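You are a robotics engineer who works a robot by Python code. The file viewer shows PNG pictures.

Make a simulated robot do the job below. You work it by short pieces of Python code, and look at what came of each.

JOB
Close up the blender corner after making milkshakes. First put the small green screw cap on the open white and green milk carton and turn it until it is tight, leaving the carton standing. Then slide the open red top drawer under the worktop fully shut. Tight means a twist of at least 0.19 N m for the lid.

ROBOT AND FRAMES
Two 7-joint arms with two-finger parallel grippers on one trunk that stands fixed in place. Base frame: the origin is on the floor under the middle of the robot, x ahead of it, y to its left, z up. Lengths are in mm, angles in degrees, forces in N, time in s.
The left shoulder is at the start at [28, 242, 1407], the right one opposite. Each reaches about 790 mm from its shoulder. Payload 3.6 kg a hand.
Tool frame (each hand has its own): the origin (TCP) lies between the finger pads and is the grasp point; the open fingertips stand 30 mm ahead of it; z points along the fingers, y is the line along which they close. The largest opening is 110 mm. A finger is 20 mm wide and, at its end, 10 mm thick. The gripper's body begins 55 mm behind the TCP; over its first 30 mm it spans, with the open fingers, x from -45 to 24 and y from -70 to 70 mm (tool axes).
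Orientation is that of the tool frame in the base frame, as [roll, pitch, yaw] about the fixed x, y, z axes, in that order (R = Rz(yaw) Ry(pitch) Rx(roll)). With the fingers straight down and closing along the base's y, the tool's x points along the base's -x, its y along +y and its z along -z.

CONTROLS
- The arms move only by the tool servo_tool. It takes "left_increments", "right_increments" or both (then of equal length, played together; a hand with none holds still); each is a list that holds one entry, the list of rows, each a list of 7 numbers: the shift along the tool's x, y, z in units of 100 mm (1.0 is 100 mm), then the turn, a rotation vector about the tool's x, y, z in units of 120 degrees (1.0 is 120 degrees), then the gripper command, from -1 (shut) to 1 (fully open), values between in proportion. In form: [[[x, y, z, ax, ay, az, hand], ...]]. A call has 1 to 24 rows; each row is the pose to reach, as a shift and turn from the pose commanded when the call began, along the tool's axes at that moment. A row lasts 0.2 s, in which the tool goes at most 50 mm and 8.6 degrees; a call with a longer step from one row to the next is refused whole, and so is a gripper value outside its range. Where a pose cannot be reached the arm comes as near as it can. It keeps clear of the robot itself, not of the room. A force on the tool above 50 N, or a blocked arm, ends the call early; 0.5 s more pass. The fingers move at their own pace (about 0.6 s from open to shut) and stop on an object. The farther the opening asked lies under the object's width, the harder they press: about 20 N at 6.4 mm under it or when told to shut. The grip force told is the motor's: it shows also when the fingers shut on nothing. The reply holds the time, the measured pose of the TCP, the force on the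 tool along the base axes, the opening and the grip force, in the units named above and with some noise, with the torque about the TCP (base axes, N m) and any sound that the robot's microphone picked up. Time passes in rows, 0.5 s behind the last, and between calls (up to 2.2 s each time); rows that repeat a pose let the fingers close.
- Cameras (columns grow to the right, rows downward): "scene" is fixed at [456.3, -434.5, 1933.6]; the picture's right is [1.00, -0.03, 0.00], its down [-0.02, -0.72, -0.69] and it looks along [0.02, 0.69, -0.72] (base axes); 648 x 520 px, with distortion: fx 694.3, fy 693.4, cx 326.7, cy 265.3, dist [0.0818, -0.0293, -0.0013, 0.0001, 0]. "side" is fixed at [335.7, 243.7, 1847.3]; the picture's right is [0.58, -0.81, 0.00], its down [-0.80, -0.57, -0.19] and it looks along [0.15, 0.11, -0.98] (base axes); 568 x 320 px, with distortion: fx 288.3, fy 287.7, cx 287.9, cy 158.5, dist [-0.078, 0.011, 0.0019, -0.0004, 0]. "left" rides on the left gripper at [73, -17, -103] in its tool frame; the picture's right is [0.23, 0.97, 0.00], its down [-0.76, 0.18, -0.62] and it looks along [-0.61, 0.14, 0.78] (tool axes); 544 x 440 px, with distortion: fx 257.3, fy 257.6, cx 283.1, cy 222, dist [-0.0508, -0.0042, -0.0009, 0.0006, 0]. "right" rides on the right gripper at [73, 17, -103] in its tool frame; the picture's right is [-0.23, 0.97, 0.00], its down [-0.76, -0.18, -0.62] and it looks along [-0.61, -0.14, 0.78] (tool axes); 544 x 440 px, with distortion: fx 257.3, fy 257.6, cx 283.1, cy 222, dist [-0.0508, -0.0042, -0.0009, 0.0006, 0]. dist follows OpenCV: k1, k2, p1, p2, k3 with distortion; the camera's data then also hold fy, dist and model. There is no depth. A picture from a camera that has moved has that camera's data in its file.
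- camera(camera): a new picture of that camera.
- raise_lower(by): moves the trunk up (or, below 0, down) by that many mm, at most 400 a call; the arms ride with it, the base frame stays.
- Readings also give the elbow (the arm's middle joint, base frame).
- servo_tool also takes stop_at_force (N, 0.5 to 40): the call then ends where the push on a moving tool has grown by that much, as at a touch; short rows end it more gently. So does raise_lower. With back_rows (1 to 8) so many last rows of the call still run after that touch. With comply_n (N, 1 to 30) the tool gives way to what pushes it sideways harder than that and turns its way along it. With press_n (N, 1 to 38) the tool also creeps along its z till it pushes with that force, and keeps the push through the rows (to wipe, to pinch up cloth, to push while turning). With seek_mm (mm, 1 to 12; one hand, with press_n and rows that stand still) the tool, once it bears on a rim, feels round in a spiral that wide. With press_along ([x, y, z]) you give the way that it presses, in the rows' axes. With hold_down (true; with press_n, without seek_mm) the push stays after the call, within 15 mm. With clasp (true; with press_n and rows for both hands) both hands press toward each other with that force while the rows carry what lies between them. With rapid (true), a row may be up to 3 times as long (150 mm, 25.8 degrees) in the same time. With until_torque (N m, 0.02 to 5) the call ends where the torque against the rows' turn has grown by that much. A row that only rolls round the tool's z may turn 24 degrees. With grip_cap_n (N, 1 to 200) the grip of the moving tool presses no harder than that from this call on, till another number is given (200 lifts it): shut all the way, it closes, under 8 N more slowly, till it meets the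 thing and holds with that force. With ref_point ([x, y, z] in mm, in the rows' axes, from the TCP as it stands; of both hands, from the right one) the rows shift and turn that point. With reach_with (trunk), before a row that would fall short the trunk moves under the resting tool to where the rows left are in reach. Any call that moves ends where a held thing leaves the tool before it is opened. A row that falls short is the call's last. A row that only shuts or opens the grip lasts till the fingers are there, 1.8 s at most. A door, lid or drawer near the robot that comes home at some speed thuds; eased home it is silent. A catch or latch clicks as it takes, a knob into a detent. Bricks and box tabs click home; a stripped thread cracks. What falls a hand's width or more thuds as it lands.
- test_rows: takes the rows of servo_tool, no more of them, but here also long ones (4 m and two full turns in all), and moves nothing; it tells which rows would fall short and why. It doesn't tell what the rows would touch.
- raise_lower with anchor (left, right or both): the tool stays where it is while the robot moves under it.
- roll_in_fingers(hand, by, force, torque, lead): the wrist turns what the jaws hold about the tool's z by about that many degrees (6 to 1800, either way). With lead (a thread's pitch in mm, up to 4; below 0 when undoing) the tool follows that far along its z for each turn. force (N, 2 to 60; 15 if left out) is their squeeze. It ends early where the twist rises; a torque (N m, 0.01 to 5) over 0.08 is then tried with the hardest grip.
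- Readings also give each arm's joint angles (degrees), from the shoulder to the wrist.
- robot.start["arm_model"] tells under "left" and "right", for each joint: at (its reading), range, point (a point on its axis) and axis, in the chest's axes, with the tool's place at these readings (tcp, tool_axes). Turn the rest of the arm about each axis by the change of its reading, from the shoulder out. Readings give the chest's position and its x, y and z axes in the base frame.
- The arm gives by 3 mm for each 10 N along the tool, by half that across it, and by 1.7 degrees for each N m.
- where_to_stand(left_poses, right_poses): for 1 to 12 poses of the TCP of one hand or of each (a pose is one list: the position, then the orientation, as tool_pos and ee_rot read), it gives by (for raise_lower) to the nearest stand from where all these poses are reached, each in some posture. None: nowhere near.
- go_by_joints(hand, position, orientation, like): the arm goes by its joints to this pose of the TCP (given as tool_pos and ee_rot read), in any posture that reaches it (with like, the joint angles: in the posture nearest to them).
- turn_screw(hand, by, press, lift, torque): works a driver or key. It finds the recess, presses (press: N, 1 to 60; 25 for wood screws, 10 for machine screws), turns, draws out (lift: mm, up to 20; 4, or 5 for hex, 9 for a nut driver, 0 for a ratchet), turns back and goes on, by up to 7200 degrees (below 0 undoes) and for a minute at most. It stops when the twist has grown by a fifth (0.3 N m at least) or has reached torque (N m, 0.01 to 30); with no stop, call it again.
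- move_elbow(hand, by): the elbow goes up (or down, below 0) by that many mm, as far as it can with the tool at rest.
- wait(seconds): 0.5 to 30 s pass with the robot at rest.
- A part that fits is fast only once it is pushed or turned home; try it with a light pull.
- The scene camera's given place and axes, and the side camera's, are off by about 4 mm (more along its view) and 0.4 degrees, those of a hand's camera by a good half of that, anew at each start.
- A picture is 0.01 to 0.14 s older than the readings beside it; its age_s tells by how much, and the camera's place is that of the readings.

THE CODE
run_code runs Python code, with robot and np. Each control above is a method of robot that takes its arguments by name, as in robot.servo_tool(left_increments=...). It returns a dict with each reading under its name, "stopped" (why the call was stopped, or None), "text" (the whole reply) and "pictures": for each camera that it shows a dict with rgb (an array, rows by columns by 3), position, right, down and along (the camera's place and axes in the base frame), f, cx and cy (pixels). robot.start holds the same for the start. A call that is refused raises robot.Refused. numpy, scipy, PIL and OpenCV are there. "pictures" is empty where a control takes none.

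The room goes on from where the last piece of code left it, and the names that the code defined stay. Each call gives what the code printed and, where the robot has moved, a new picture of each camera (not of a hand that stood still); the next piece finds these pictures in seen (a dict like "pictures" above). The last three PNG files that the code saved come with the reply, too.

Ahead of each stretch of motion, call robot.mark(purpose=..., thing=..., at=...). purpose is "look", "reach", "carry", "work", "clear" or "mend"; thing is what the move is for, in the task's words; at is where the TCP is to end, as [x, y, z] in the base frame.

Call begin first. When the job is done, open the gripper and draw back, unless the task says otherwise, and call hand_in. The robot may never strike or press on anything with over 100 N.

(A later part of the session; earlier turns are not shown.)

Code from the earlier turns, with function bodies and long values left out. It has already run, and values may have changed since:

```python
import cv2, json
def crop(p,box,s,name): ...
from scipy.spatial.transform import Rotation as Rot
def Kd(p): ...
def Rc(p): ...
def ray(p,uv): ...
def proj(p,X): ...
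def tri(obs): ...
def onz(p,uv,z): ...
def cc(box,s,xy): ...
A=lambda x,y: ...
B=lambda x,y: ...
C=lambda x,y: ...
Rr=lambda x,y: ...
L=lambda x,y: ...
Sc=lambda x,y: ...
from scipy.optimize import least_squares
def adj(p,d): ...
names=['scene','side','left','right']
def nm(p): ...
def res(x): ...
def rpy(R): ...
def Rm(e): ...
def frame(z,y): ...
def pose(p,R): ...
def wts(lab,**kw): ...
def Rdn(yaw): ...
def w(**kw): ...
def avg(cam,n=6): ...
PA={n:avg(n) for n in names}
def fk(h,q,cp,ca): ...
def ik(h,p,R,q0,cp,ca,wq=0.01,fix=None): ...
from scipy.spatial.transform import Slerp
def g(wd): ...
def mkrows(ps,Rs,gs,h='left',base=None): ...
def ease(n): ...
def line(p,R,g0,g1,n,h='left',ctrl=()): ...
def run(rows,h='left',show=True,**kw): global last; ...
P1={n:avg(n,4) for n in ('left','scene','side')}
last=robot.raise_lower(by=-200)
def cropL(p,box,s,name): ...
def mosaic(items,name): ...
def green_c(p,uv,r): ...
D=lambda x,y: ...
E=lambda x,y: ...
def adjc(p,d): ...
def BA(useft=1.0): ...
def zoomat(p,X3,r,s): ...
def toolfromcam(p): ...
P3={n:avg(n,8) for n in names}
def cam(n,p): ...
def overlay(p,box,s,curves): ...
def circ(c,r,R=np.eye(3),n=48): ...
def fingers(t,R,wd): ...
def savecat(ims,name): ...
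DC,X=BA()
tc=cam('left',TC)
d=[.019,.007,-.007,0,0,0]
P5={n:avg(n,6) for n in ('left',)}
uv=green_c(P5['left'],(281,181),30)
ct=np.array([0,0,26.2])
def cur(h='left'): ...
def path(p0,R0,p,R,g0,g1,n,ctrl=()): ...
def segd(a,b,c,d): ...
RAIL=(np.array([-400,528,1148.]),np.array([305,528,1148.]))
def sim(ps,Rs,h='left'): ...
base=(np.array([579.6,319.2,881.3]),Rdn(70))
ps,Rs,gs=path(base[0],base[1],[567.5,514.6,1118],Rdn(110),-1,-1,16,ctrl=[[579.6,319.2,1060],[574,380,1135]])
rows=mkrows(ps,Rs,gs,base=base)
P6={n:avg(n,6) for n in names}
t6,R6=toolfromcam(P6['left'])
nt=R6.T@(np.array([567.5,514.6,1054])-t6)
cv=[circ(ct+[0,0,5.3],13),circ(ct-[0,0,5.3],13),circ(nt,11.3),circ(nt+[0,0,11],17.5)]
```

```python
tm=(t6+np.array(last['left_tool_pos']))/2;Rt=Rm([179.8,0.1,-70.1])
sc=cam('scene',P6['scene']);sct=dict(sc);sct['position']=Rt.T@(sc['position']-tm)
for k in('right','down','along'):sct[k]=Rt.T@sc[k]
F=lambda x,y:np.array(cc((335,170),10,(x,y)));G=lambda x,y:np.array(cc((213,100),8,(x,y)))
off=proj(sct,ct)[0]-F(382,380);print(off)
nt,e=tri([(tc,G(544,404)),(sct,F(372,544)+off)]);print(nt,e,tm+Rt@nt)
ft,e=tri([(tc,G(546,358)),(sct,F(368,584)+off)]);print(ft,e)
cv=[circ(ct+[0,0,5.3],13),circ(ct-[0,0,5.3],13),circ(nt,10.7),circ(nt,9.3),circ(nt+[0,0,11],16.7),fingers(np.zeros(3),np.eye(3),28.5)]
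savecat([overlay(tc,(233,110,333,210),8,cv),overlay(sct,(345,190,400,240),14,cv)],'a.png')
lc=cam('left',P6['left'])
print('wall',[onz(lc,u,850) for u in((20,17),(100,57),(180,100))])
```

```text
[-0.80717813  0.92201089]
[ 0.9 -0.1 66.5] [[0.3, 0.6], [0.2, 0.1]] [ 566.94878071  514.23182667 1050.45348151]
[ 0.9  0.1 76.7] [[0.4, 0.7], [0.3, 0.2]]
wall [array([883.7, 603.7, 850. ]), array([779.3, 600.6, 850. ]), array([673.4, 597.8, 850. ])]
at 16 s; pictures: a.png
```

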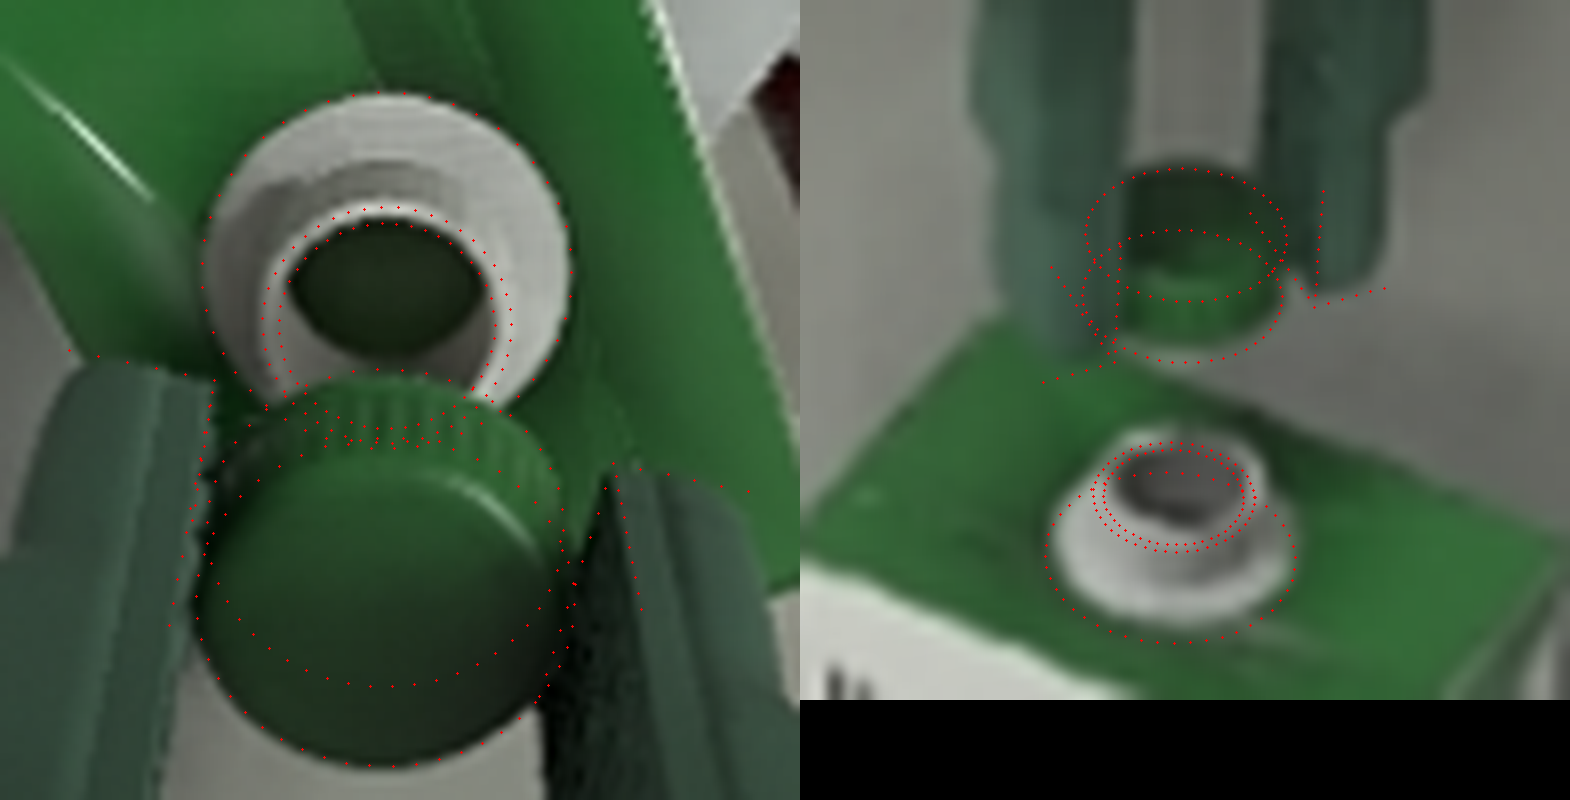

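```python
zs=[4,9,14,19,24,28,31,33,34.5,36,37.5,39,40.5,42,43.5,45,46]
rows=[[.013*min(1,z/20),-.003*min(1,z/20),z/100,0,0,0,-1] for z in zs]
run(rows,stop_at_force=3.0)
def look():
    global PL,tl,Rl
    PL={n:avg(n,5) for n in ('left','scene','side')}
    tl,Rl=toolfromcam(PL['left']);print(tl.round(1),rpy(Rl).round(1))
    tc['rgb']=PL['left']['rgb']
look();P7=PL
dz=tm[2]-(tl[2]+last['left_tool_pos'][2])/2;print('went down',dz)
n7=np.array([0,0,65.7-dz])
cv=[circ(ct+[0,0,5.3],13),circ(ct-[0,0,5.3],13),circ(n7+[0,0,11],16.65)]
savecat([overlay(tc,(233,120,333,220),8,cv),np.array(cropL(PL['scene'],(345,195,400,245),14,None))],'a.png')
```

```text
t: 19.5
left_tool_pos: [568.6, 513.6, 1079.6]
left_ee_rot: [179.6, -0.1, -70.2]
left_force: [-1.1, -0.5, -1.2]
left_moment: [0.01, 0.01, -0.02]
left_gripper_width: 26.2
left_finger_force: 20.0
left_joint angles: [101.1, 50.5, -81.2, 46.7, 127.4, -124.8, 149.4]
left_elbow: [287.0, 465.4, 1222.4]
right_tool_pos: [405.4, 68.6, 1062.7]
right_ee_rot: [180.0, -0.1, 179.9]
right_force: [-0.2, 0.0, 0.4]
right_moment: [0.02, 0.02, -0.02]
right_gripper_width: 110.0
right_finger_force: 0.2
right_joint angles: [115.8, 0.2, -101.2, 91.0, -99.8, 94.6, -121.1]
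right_elbow: [362.6, -213.9, 1297.3]
left joints allow a turn about the tool's z of: [340.0, -20.0]
trunk travel left (down, up): [-320.0, 443.0]
chest position: [46.7, 0.0, 1206.4]
chest axes: [[0.9915, 0.0, -0.1304], [0.0, 1.0, -0.0003], [0.1304, 0.0003, 0.9915]]
stopped in row 14 (left hand): the force on the tool changed by as much as was asked; the commanded pose now lies on the row's line, as far along as the tool got
[ 567.1  513.  1079.9] [ 1.796e+02  1.000e-01 -7.020e+01]
went down 37.18625058337602
at 20 s; pictures: scene, left, side, a.png
```

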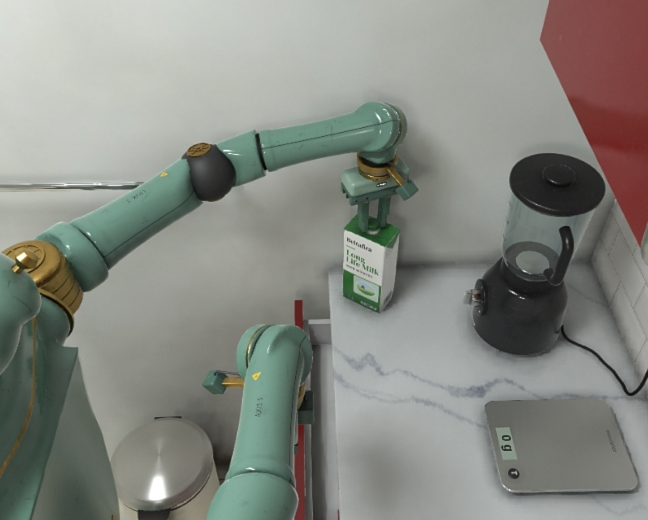

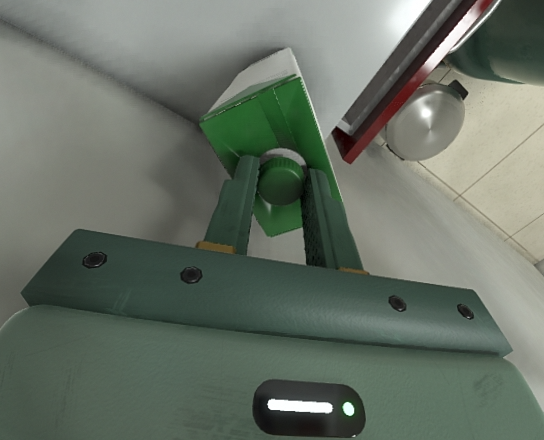

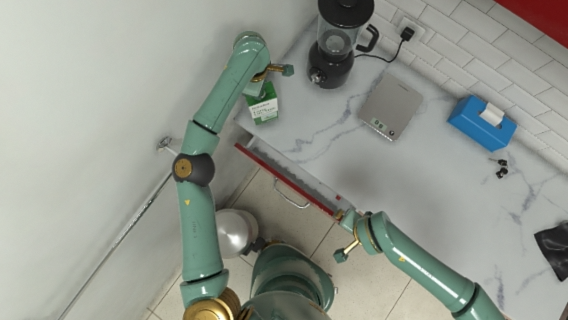

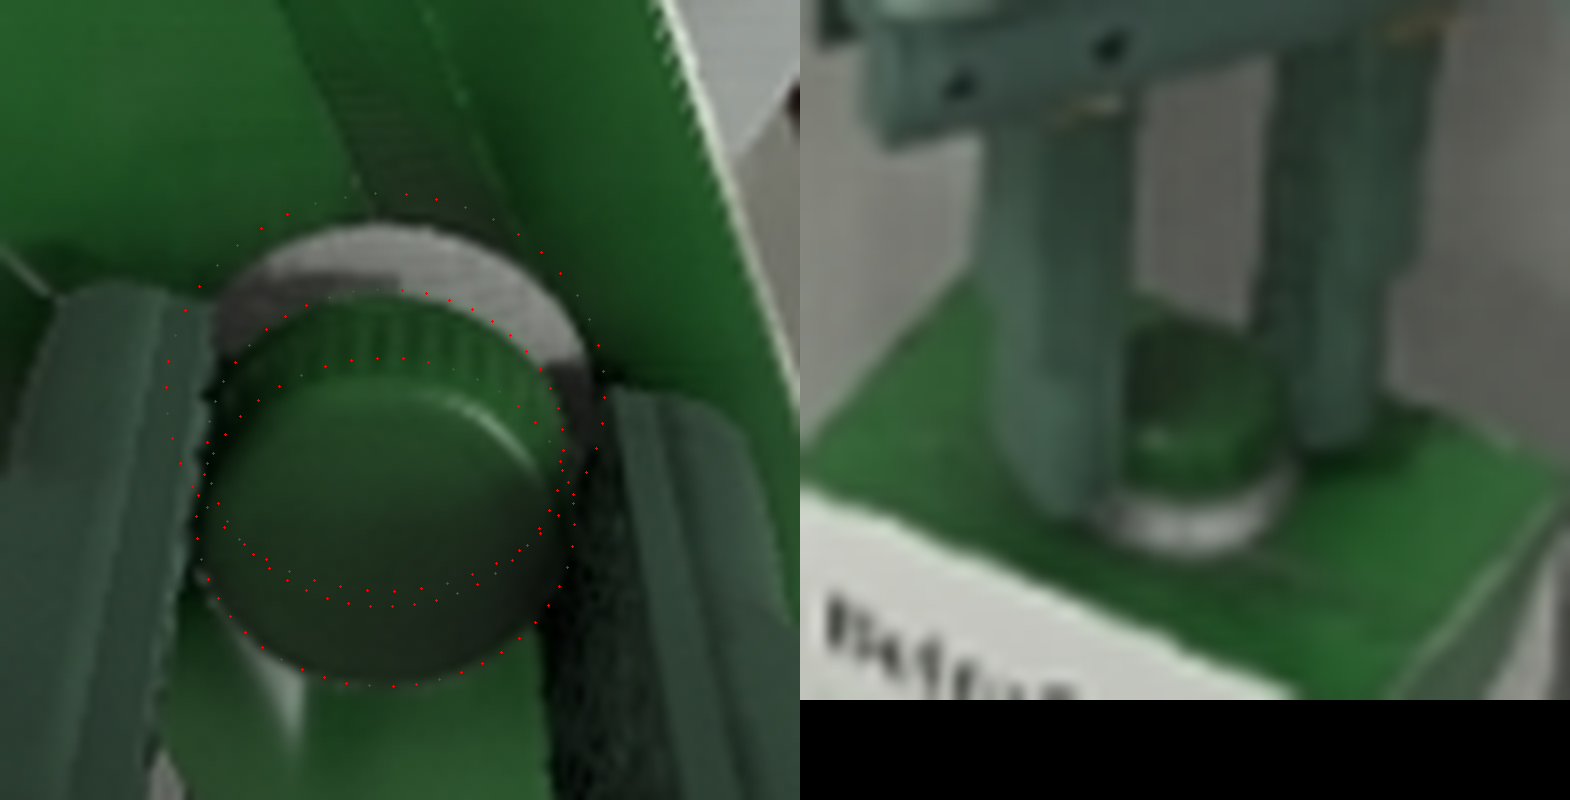

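```python
mosaic([(P6['left'],(190,35,350,245),5),(P7['left'],(190,35,350,245),5)],'a.png')
sA=avg('scene',12);dA=avg('side',12)
mosaic([(P6['scene'],(355,195,390,240),20),(sA,(355,195,390,240),20)],'b.png')
mosaic([(PA['side'],(245,75,275,105),16),(P6['side'],(245,75,275,105),16),(dA,(245,75,275,105),16)],'c.png')
for r_,q_ in ((0,[105.9,48.8,-81.9,43.4,131.0,-131.2,151.7]),(1,last['left_joint angles'])):
    t_,R_,_=fk('left',q_,np.array([46.8,0,1206.4]),np.array(last['chest axes']));print(t_.round(1),rpy(R_).round(1))
```

```text
[ 565.6  514.5 1117.6] [ 1.798e+02  1.000e-01 -7.020e+01]
[ 566.5  513.4 1079.5] [ 1.798e+02  1.000e-01 -7.010e+01]
at 20 s; pictures: a.png, b.png, c.png
```

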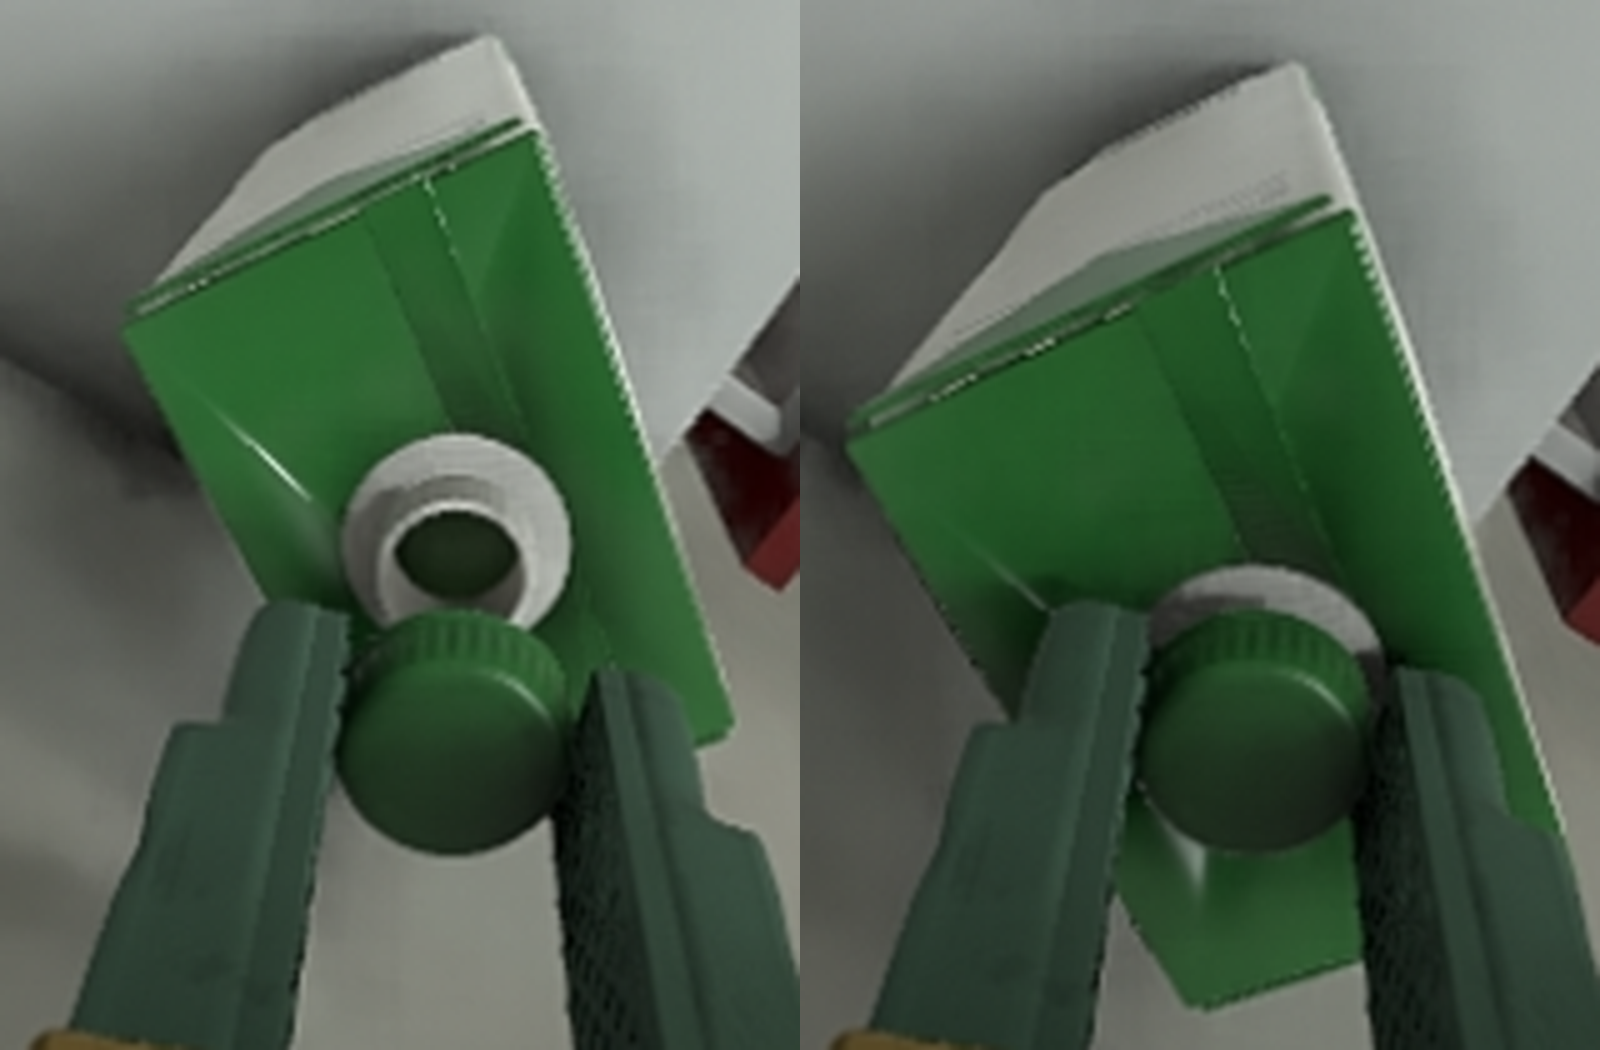

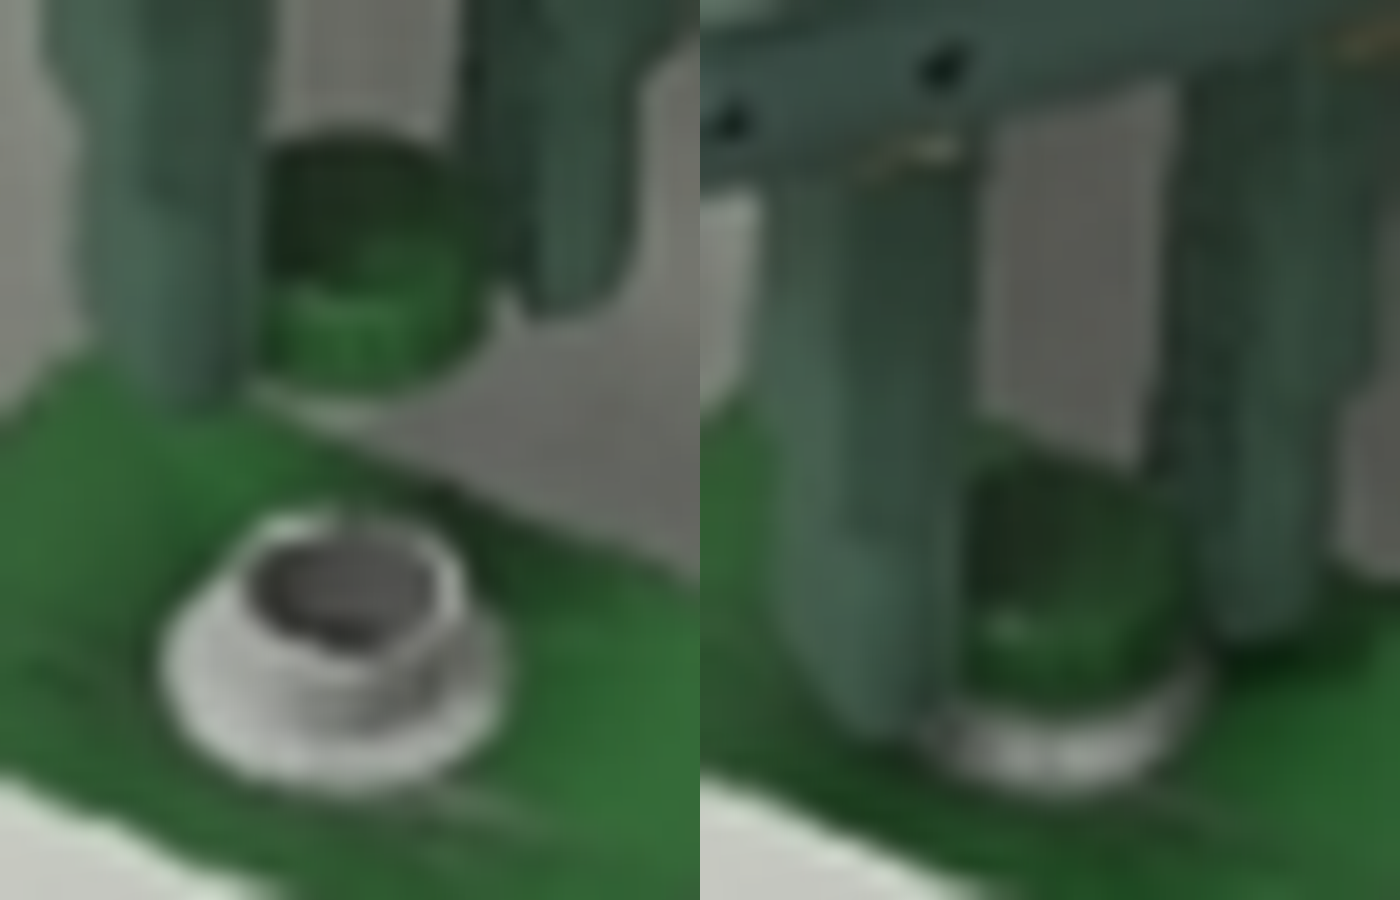

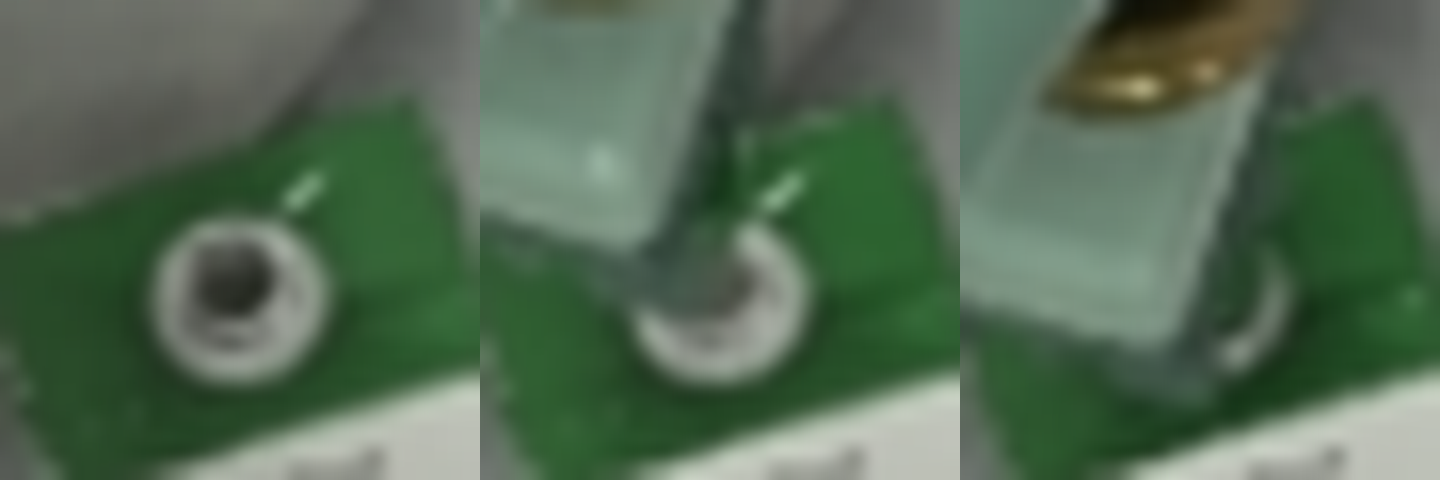

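```python
from scipy.ndimage import map_coordinates
def edgepts(p,c,angs,r0,r1,ch=2):
    im=p['rgb'][...,ch].astype(float);o=[]
    for a in np.radians(angs):
        rr=np.arange(r0,r1,.1);x=c[0]+rr*np.cos(a);y=c[1]-rr*np.sin(a)
        v=map_coordinates(im,[y,x],order=3);d=-np.gradient(v);i=d.argmax();lo=max(0,i-12);w_=np.clip(d[lo:i+13],0,None);r=(w_*rr[lo:i+13]).sum()/w_.sum()
        o.append((c[0]+r*np.cos(a),c[1]-r*np.sin(a)))
    return o
e6=edgepts(P6['left'],(281,144),np.arange(-30,200,8),19,28)
e7=edgepts(P7['left'],(281,174),np.arange(30,140,5),22.5,31)
H=lambda x,y:cc((190,35),5,(x,y))
def hit(uv,z):
    o,v=ray(tc,uv);return (o+v*(z-o[2])/v[2])[:2]
cor=[(H(124,332),H(48,446)),(H(534,130),H(549,208)),(H(424,175),H(415,263))]
def f(x):
    Z,cx,cy,r,dx,dy,dz=x;c=np.array([cx,cy]);d=np.array([dx,dy])
    o=[(np.linalg.norm(hit(u,Z+dz)-c-d)-r)/.3 for u in e6]+[(np.linalg.norm(hit(u,Z)-c)-r)/.3 for u in e7]
    for a,b in cor:o+=list((hit(a,Z+1+dz)-d-hit(b,Z+1))/.3)
    return o+[(dx-1.35)/.3,(dy+.4)/.3,(dz-38)/.4]
s=least_squares(f,[39,0,0,16.6,1.3,-.4,38]);print(s.x.round(2),np.sqrt(np.diag(np.linalg.inv(s.jac.T@s.jac))).round(2),s.cost)
for Z in (34,36,38,40):
    cs_=[hit(H(*u),Z+1) for u in ((48,446),(549,208),(398,1012))]
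    print(Z,np.linalg.norm(cs_[0]-cs_[1]).round(1),np.linalg.norm(cs_[0]-cs_[2]).round(1),((cs_[1]+cs_[2])/2).round(1))
print(np.linalg.norm(X['tbr']-X['tfr']),np.linalg.norm(X['tbl']-X['tfl']),np.linalg.norm(X['tbr']-X['tbl']),np.linalg.norm(X['tfr']-X['tfl']))
```

```text
[26.95  4.04 -1.04 15.33  1.83 -0.2  37.94] [2.67 1.33 0.3  0.28 0.21 0.11 0.4 ] 4.327033586113218
34 56.5 87.2 [0.8 0.1]
36 57.3 88.5 [-0.3  0.4]
38 58.1 89.8 [-1.3  0.6]
40 59.0 91.0 [-2.3  0.8]
57.9594685965977 54.55465149737461 88.37024386070229 88.21570155023429
at 20 s; pictures: none, as the robot has not moved
```

```python
def brief(r=None):
    r=r or last
    print('\n'.join(l for l in r['text'].split('\n') if not l.startswith(('right_','chest','trunk'))))
def turn(deg,n,gr=-1):
    return [[0,0,0,0,0,float(deg*s/120),gr] for s in ease(n)]
def carton_shift():
    a=avg('scene',4)['rgb'];b=PA['scene']['rgb']
    o=[]
    for box in((340,240,362,300),(366,250,400,312)):
        A_,B_=[cv2.cvtColor(i[box[1]:box[3],box[0]:box[2]],cv2.COLOR_RGB2GRAY).astype(np.float32) for i in(a,b)]
        try:o.append(cv2.findTransformECC(B_,A_,np.eye(2,3,dtype=np.float32),cv2.MOTION_TRANSLATION)[1][:,2].round(2))
        except Exception as e:o.append(None)
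    print('carton shift px',o)
robot.mark(purpose="work",thing="turn the green screw cap tight on the milk carton",at=[567.5,513.5,1076])
run([[0,0,0,0,0,0,-1]]*2+turn(145,13),show=False,press_n=7,until_torque=0.14);brief()
look();carton_shift()
cv=[circ(ct+[0,0,5.3],13),circ(ct-[0,0,5.3],13),circ([0,0,35],16.4)]
savecat([overlay(tc,(233,120,333,220),8,cv),np.array(cropL(PL['scene'],(345,195,400,245),14,None))],'a.png')
```

```text
t: 22.9
left_tool_pos: [565.9, 513.2, 1077.9]
left_ee_rot: [179.6, -0.1, 145.0]
left_force: [-2.0, 0.5, 5.3]
left_moment: [0.07, 0.01, 0.05]
left_gripper_width: 26.2
left_finger_force: 19.5
left_joint angles: [90.8, 48.5, -57.2, 47.8, 118.0, -136.2, 10.6]
left_elbow: [292.8, 459.9, 1193.4]
left joints allow a turn about the tool's z of: [190.0, -170.0]
[ 568.   513.4 1078. ] [ 1.796e+02 -1.000e-01  1.449e+02]
carton shift px [array([ 0.02, -0.17], dtype=float32), array([0.06, 0.01], dtype=float32)]
at 23 s; pictures: scene, left, side, a.png
```

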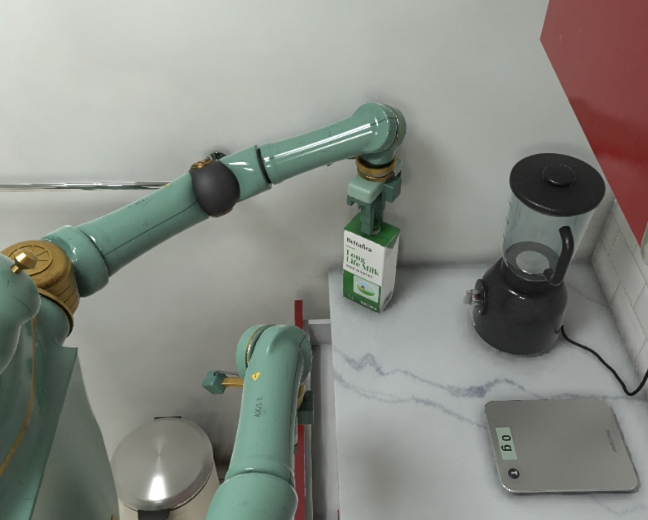

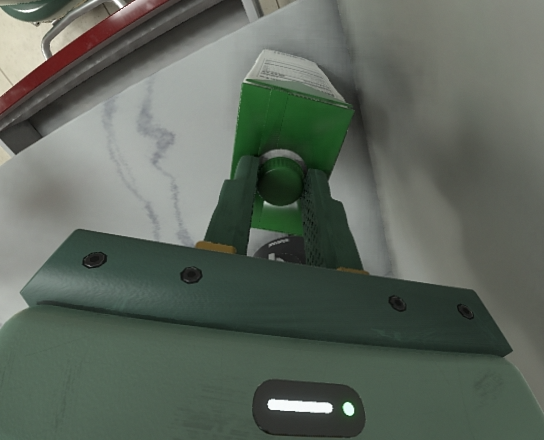

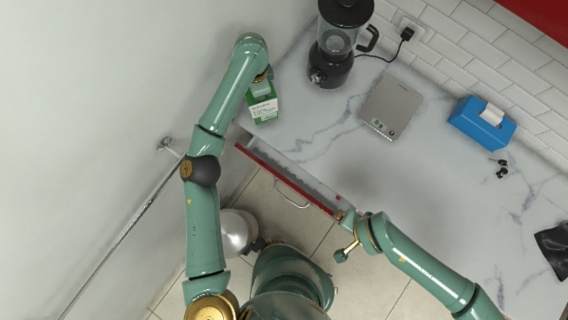

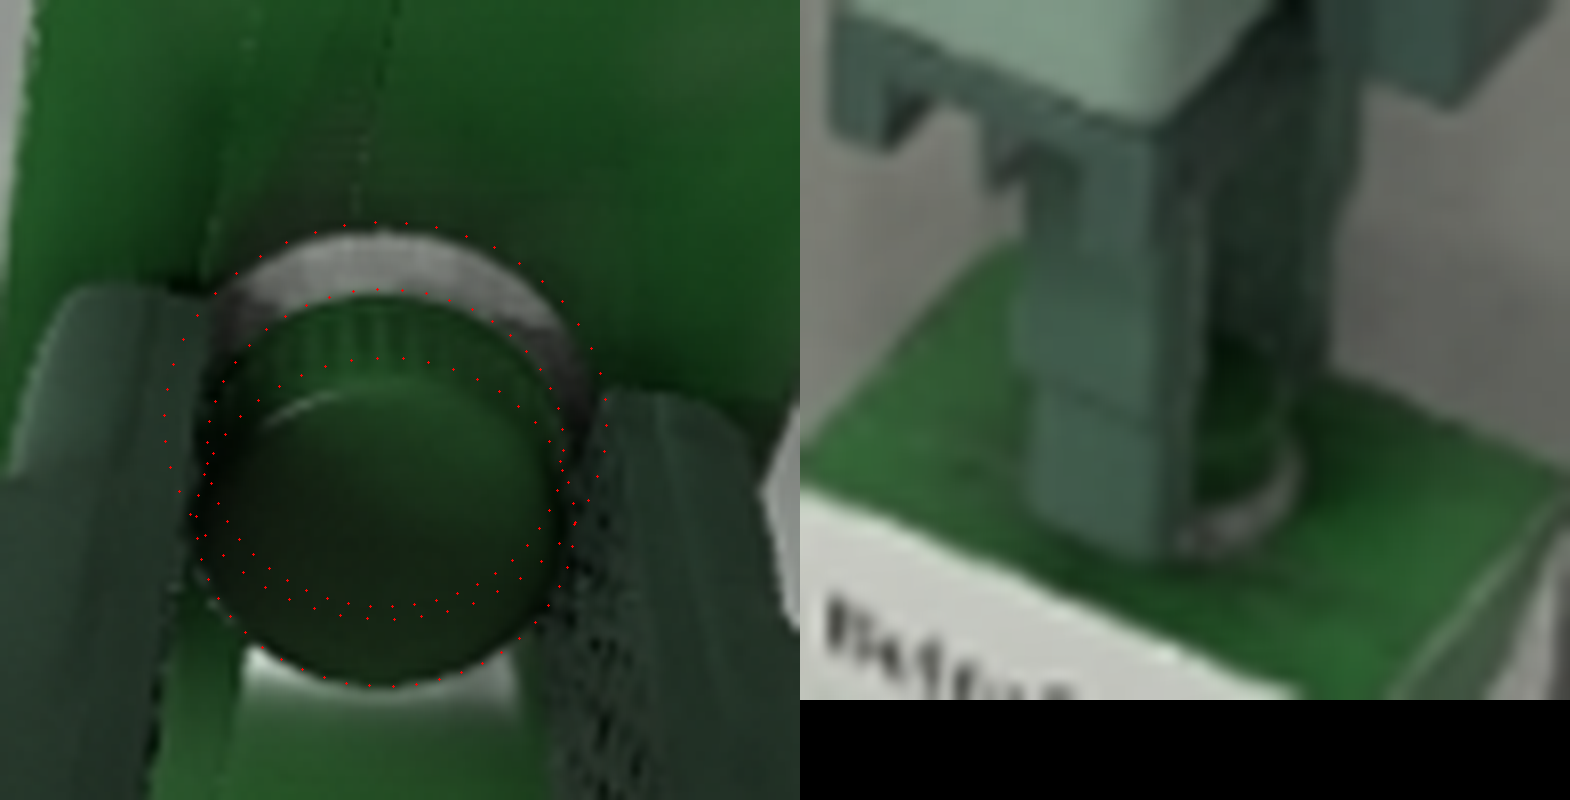

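```python
def windback(deg,up,n=9):
    rows=[[0,0,-up/100,0,0,0,-1],[0,0,-up/100,0,0,0,g(38)]]
    rows+=[[0,0,-up/100,0,0,float(-deg*s/120),g(38)] for s in ease(n)]
    run(rows,show=False);brief()
windback(150,1.6)
look();carton_shift()
savecat([overlay(tc,(233,120,333,220),8,cv),np.array(cropL(PL['scene'],(345,195,400,245),14,None))],'a.png')
```

```text
t: 25.8
left_tool_pos: [568.6, 511.9, 1075.0]
left_ee_rot: [179.7, -0.1, -64.8]
left_force: [0.2, -0.4, -0.8]
left_moment: [0.01, 0.04, 0.01]
left_gripper_width: 38.3
left_finger_force: 0.1
left_joint angles: [99.4, 50.4, -78.5, 46.7, 126.1, -125.3, 155.0]
left_elbow: [285.0, 465.1, 1217.2]
left joints allow a turn about the tool's z of: [340.0, -20.0]
[ 567.6  512.9 1075.1] [179.6   0.  -64.9]
carton shift px [array([-0.09, -0.13], dtype=float32), array([-0.09,  0.  ], dtype=float32)]
at 26 s; pictures: scene, left, side, a.png
```

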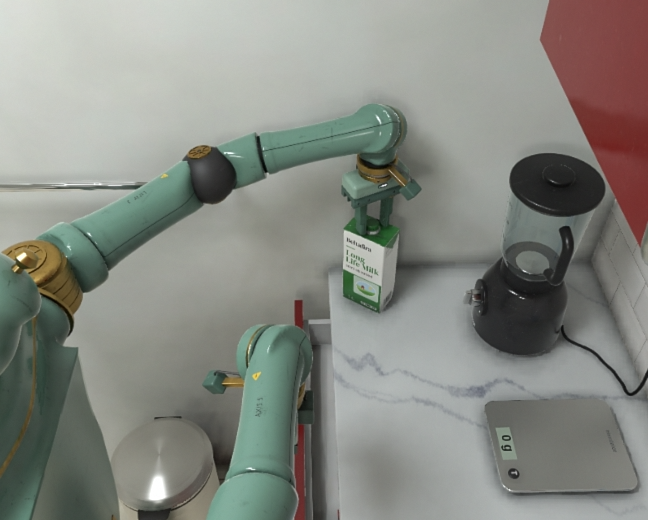

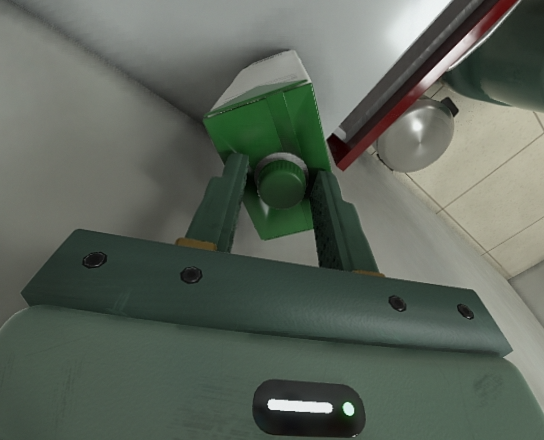

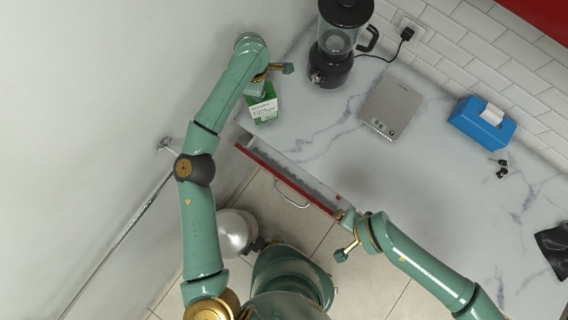

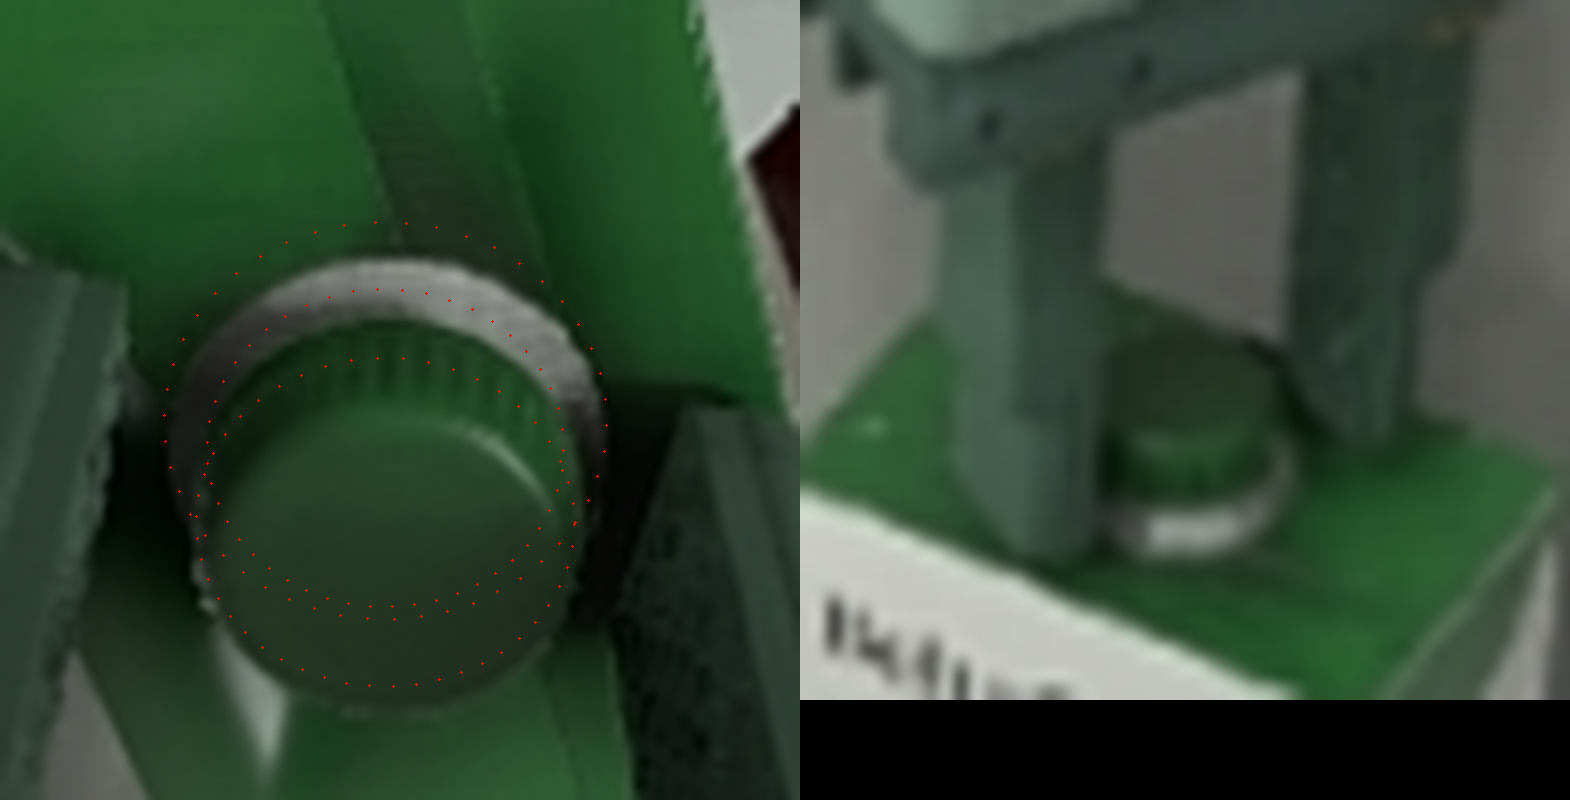

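```python
rl,e=tri([(cam('scene',P3['scene']),(226,183.5)),(cam('side',P3['side']),(188,153.5)),(cam('left',P1['left']),(514,284))]);print('rail end',rl,e)
dist=np.hypot(rl[1]-461,rl[2]-1188);print('elbow to rail',dist)
if dist>70:
    d=[-.004,.002,-.033,0,0,0]
    run([d+[g(34)],d+[g(29)],d+[-1],d+[-1]],show=False);brief()
    run([[0,0,0,0,0,0,-1]]+turn(148,19),show=False,press_n=9,until_torque=0.13);brief()
    look();carton_shift()
    savecat([overlay(tc,(233,120,333,220),8,cv),np.array(cropL(PL['scene'],(345,195,400,245),14,None))],'a.png')
```

```text
rail end [ 306.   531.8 1144.1] [[-0.2, 0.1], [-0.2, -1.2], [1.6, -1.6]]
elbow to rail 83.30576210563109
t: 26.8
left_tool_pos: [567.8, 513.3, 1079.2]
left_ee_rot: [179.5, 0.1, -64.9]
left_force: [-0.8, -0.5, -0.4]
left_mean force: [-0.17, -0.1, 0.18]
left_moment: [0.0, 0.06, -0.02]
left_gripper_width: 26.2
left_finger_force: 19.5
left_joint angles: [99.9, 50.1, -78.5, 46.1, 126.5, -126.1, 155.1]
left_elbow: [289.0, 462.6, 1219.4]
left joints allow a turn about the tool's z of: [340.0, -20.0]
t: 30.4
left_tool_pos: [567.2, 513.2, 1077.7]
left_ee_rot: [179.8, 0.0, -174.4]
left_force: [-0.4, -1.1, 1.3]
left_moment: [-0.03, 0.02, -0.05]
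left_gripper_width: 26.2
left_finger_force: 20.6
left_joint angles: [92.1, 49.1, -60.7, 47.9, 119.5, -134.3, 50.5]
left_elbow: [293.0, 461.3, 1198.7]
left joints allow a turn about the tool's z of: [230.0, -130.0]
stopped in row 16 (left hand): the torque grew by the amount asked; the commanded pose is now the measured one
[ 567.9  512.9 1077.9] [ 179.8    0.2 -174.5]
carton shift px [array([0.94, 0.59], dtype=float32), array([1.24, 0.2 ], dtype=float32)]
at 30 s; pictures: scene, left, side, a.png
```

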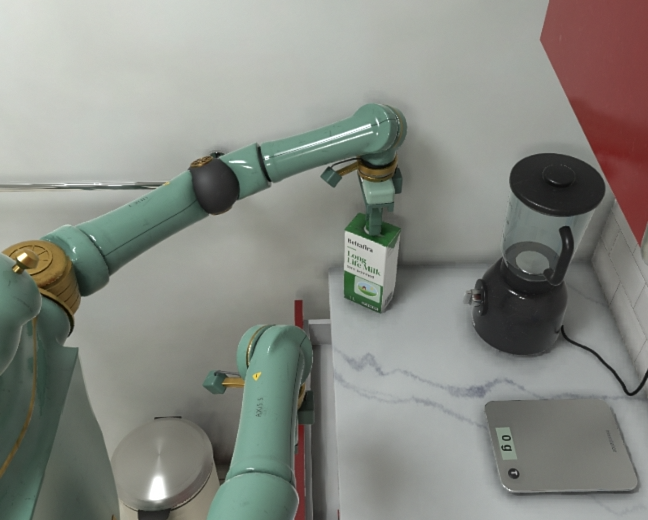

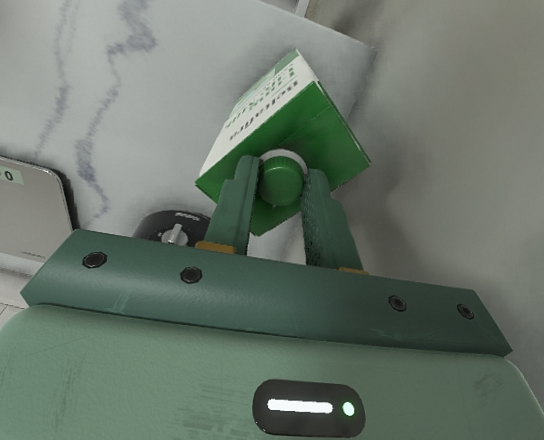

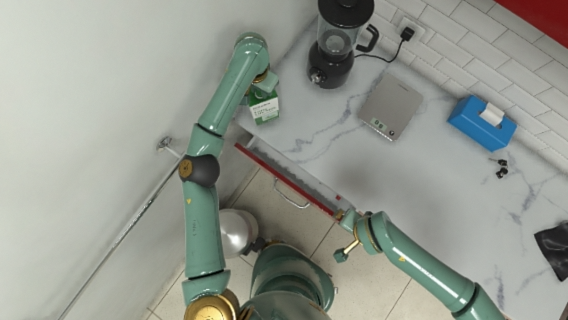

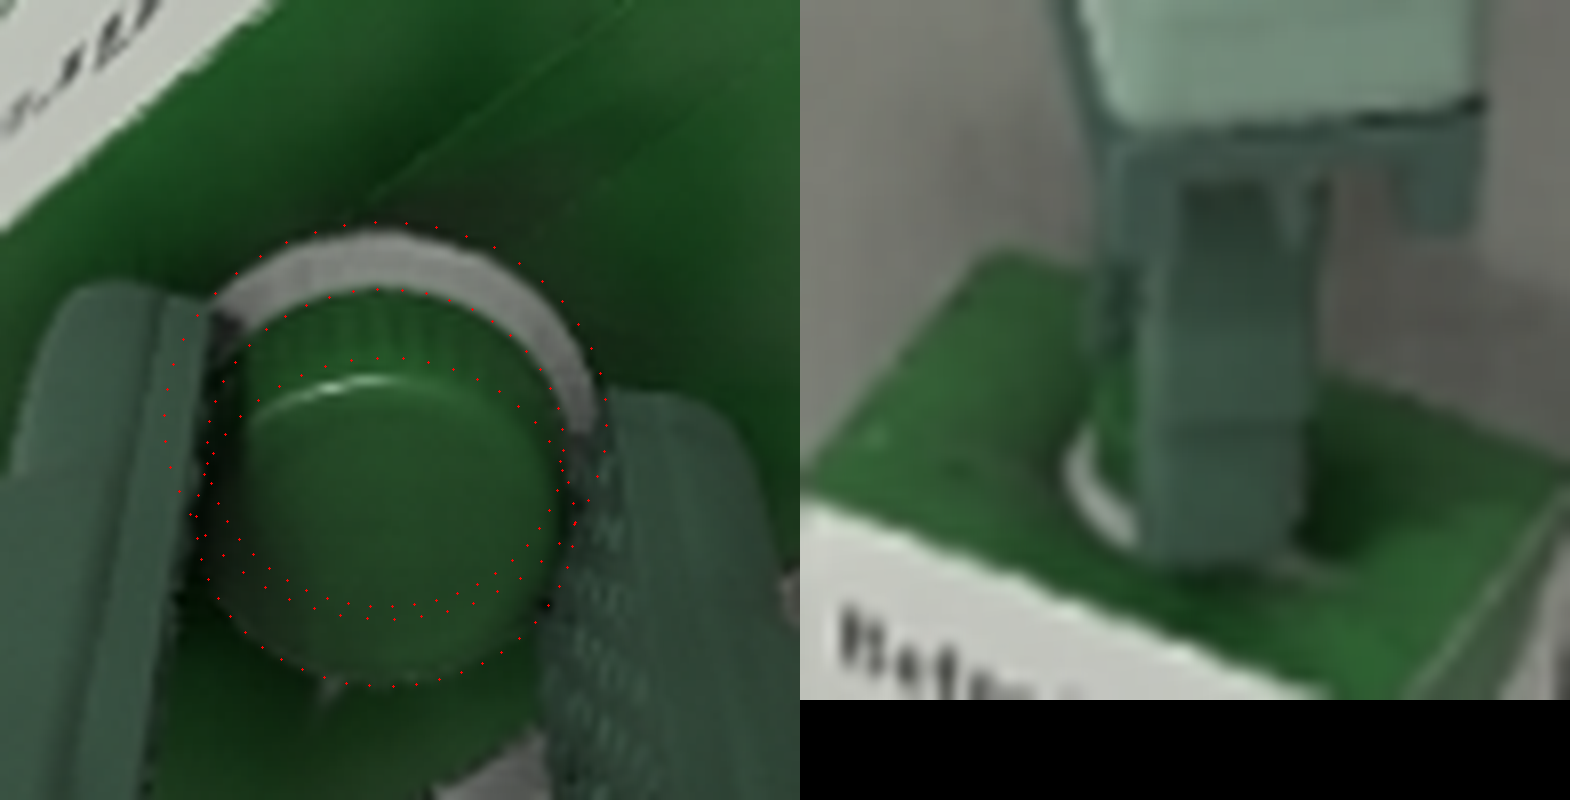

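```python
def carton_fit(p,yaw0,Z=35.3):
    # carton top rectangle in the tool frame, from its edges
    im=p['rgb'].astype(float);gi=(im[...,1]-im[...,2])/(im.sum(2)+20)
    x=np.array([0,0,yaw0,44,28.3])
    for it in range(4):
        c,s_=np.cos(np.radians(x[2])),np.sin(np.radians(x[2]));U=np.array([c,s_]);V=np.array([-s_,c]);E_=[]
        for ax,sg in((0,1),(0,-1),(1,1),(1,-1)):
            N,T,hn,ht=(U*sg,V,x[3],x[4]) if ax==0 else (V*sg,U,x[4],x[3])
            for t in np.arange(-ht+4,ht-4,1.5):
                q=x[:2]+N*hn+T*t
                if q[0]<12 and abs(q[1])<36 or q[0]<-8:continue
                dd=np.arange(-3.5,3.5,.1);Q=np.c_[q+dd[:,None]*N,np.full(len(dd),Z)];u=proj(tc,Q)
                v=map_coordinates(gi,[u[:,1],u[:,0]],order=3);d=-np.gradient(v)
                if v[0]-v[-1]>.07:E_.append((ax,sg,Q[d.argmax(),:2]))
        def f(y):
            c,s_=np.cos(np.radians(y[2])),np.sin(np.radians(y[2]));M=np.array([[c,s_],[-s_,c]])
            return [sg*(M[ax]@(q-y[:2]))-y[3+ax] for ax,sg,q in E_]+[y[3]-44,y[4]-28.3]
        x=least_squares(f,x,loss='soft_l1',f_scale=.3).x
    return x
def heading():
    u=Rl.T@np.array([np.cos(np.radians(-36)),np.sin(np.radians(-36)),0]);x=carton_fit(PL['left'],np.degrees(np.arctan2(u[1],u[0])))
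    u=Rl@np.array([np.cos(np.radians(x[2])),np.sin(np.radians(x[2])),0]);print('in tool',x.round(1),'carton heading',np.degrees(np.arctan2(u[1],u[0])).round(1))
heading()
d=X['tfr']-X['tfl']+X['tbr']-X['tbl'];print('at start',np.degrees(np.arctan2(d[1],d[0])))
P8=PL
mosaic([(PA['scene'],(335,205,410,320),7),(P8['scene'],(335,205,410,320),7)],'a.png')
```

```text
in tool [   0.4    0.2 -141.1   44.    28.6] carton heading -33.4
at start -35.17548092876754
at 30 s; pictures: a.png
```

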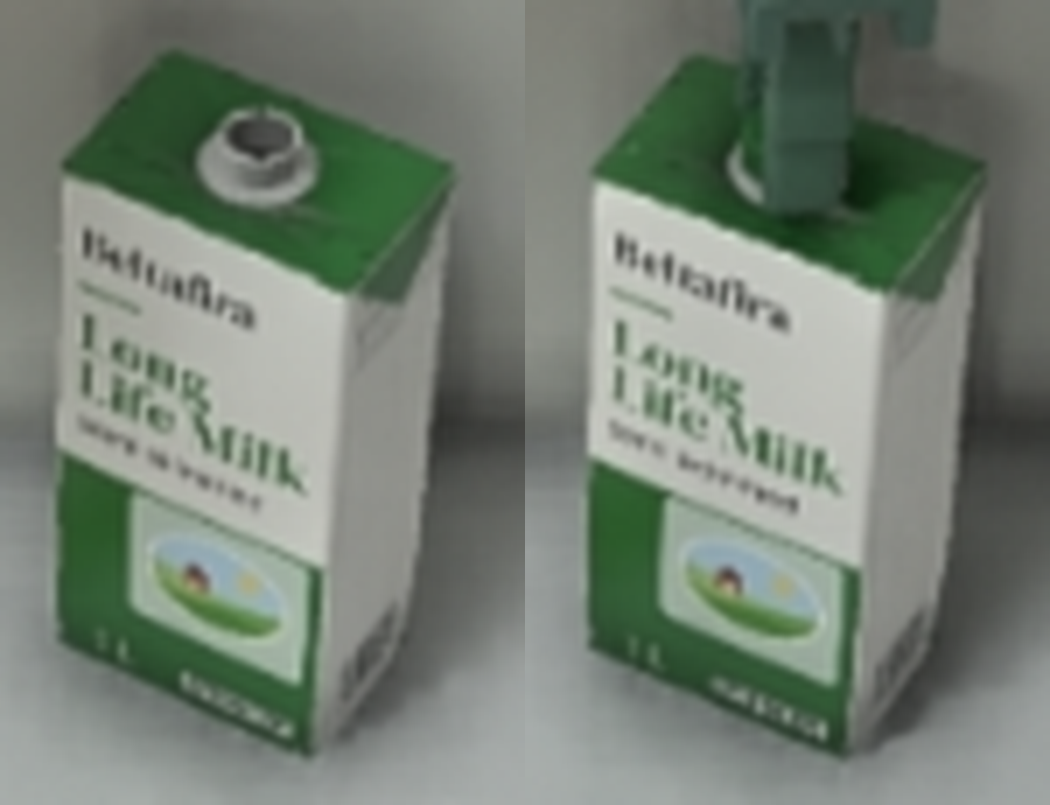

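```python
angs=[0,0,0,2,4,6,8,10,12,14,14,14]
run([[0,0,0,0,0,a/120,-1] for a in angs],show=False,press_n=15,until_torque=0.31);brief()
look();carton_shift();heading()
savecat([np.array(cropL(P8['left'],(243,135,323,215),9,None)),np.array(cropL(PL['left'],(243,135,323,215),9,None))],'a.png')
```

```text
t: 35.1
left_tool_pos: [567.5, 513.7, 1076.0]
left_ee_rot: [179.9, 0.2, 171.9]
left_force: [1.1, 1.6, 16.1]
left_mean force: [0.83, 0.35, 14.62]
left_moment: [0.0, -0.02, 0.16]
left_gripper_width: 26.2
left_finger_force: 19.8
left_joint angles: [91.1, 48.6, -58.2, 47.4, 118.3, -135.0, 36.6]
left_elbow: [293.9, 460.2, 1195.8]
left joints allow a turn about the tool's z of: [220.0, -140.0]
[ 567.9  513.9 1076.3] [179.9   0.3 171.9]
carton shift px [array([ 0.13, -0.87], dtype=float32), array([-0.65,  0.81], dtype=float32)]
in tool [   1.     0.9 -147.6   44.    28.9] carton heading -40.5
at 35 s; pictures: scene, left, side, a.png
```

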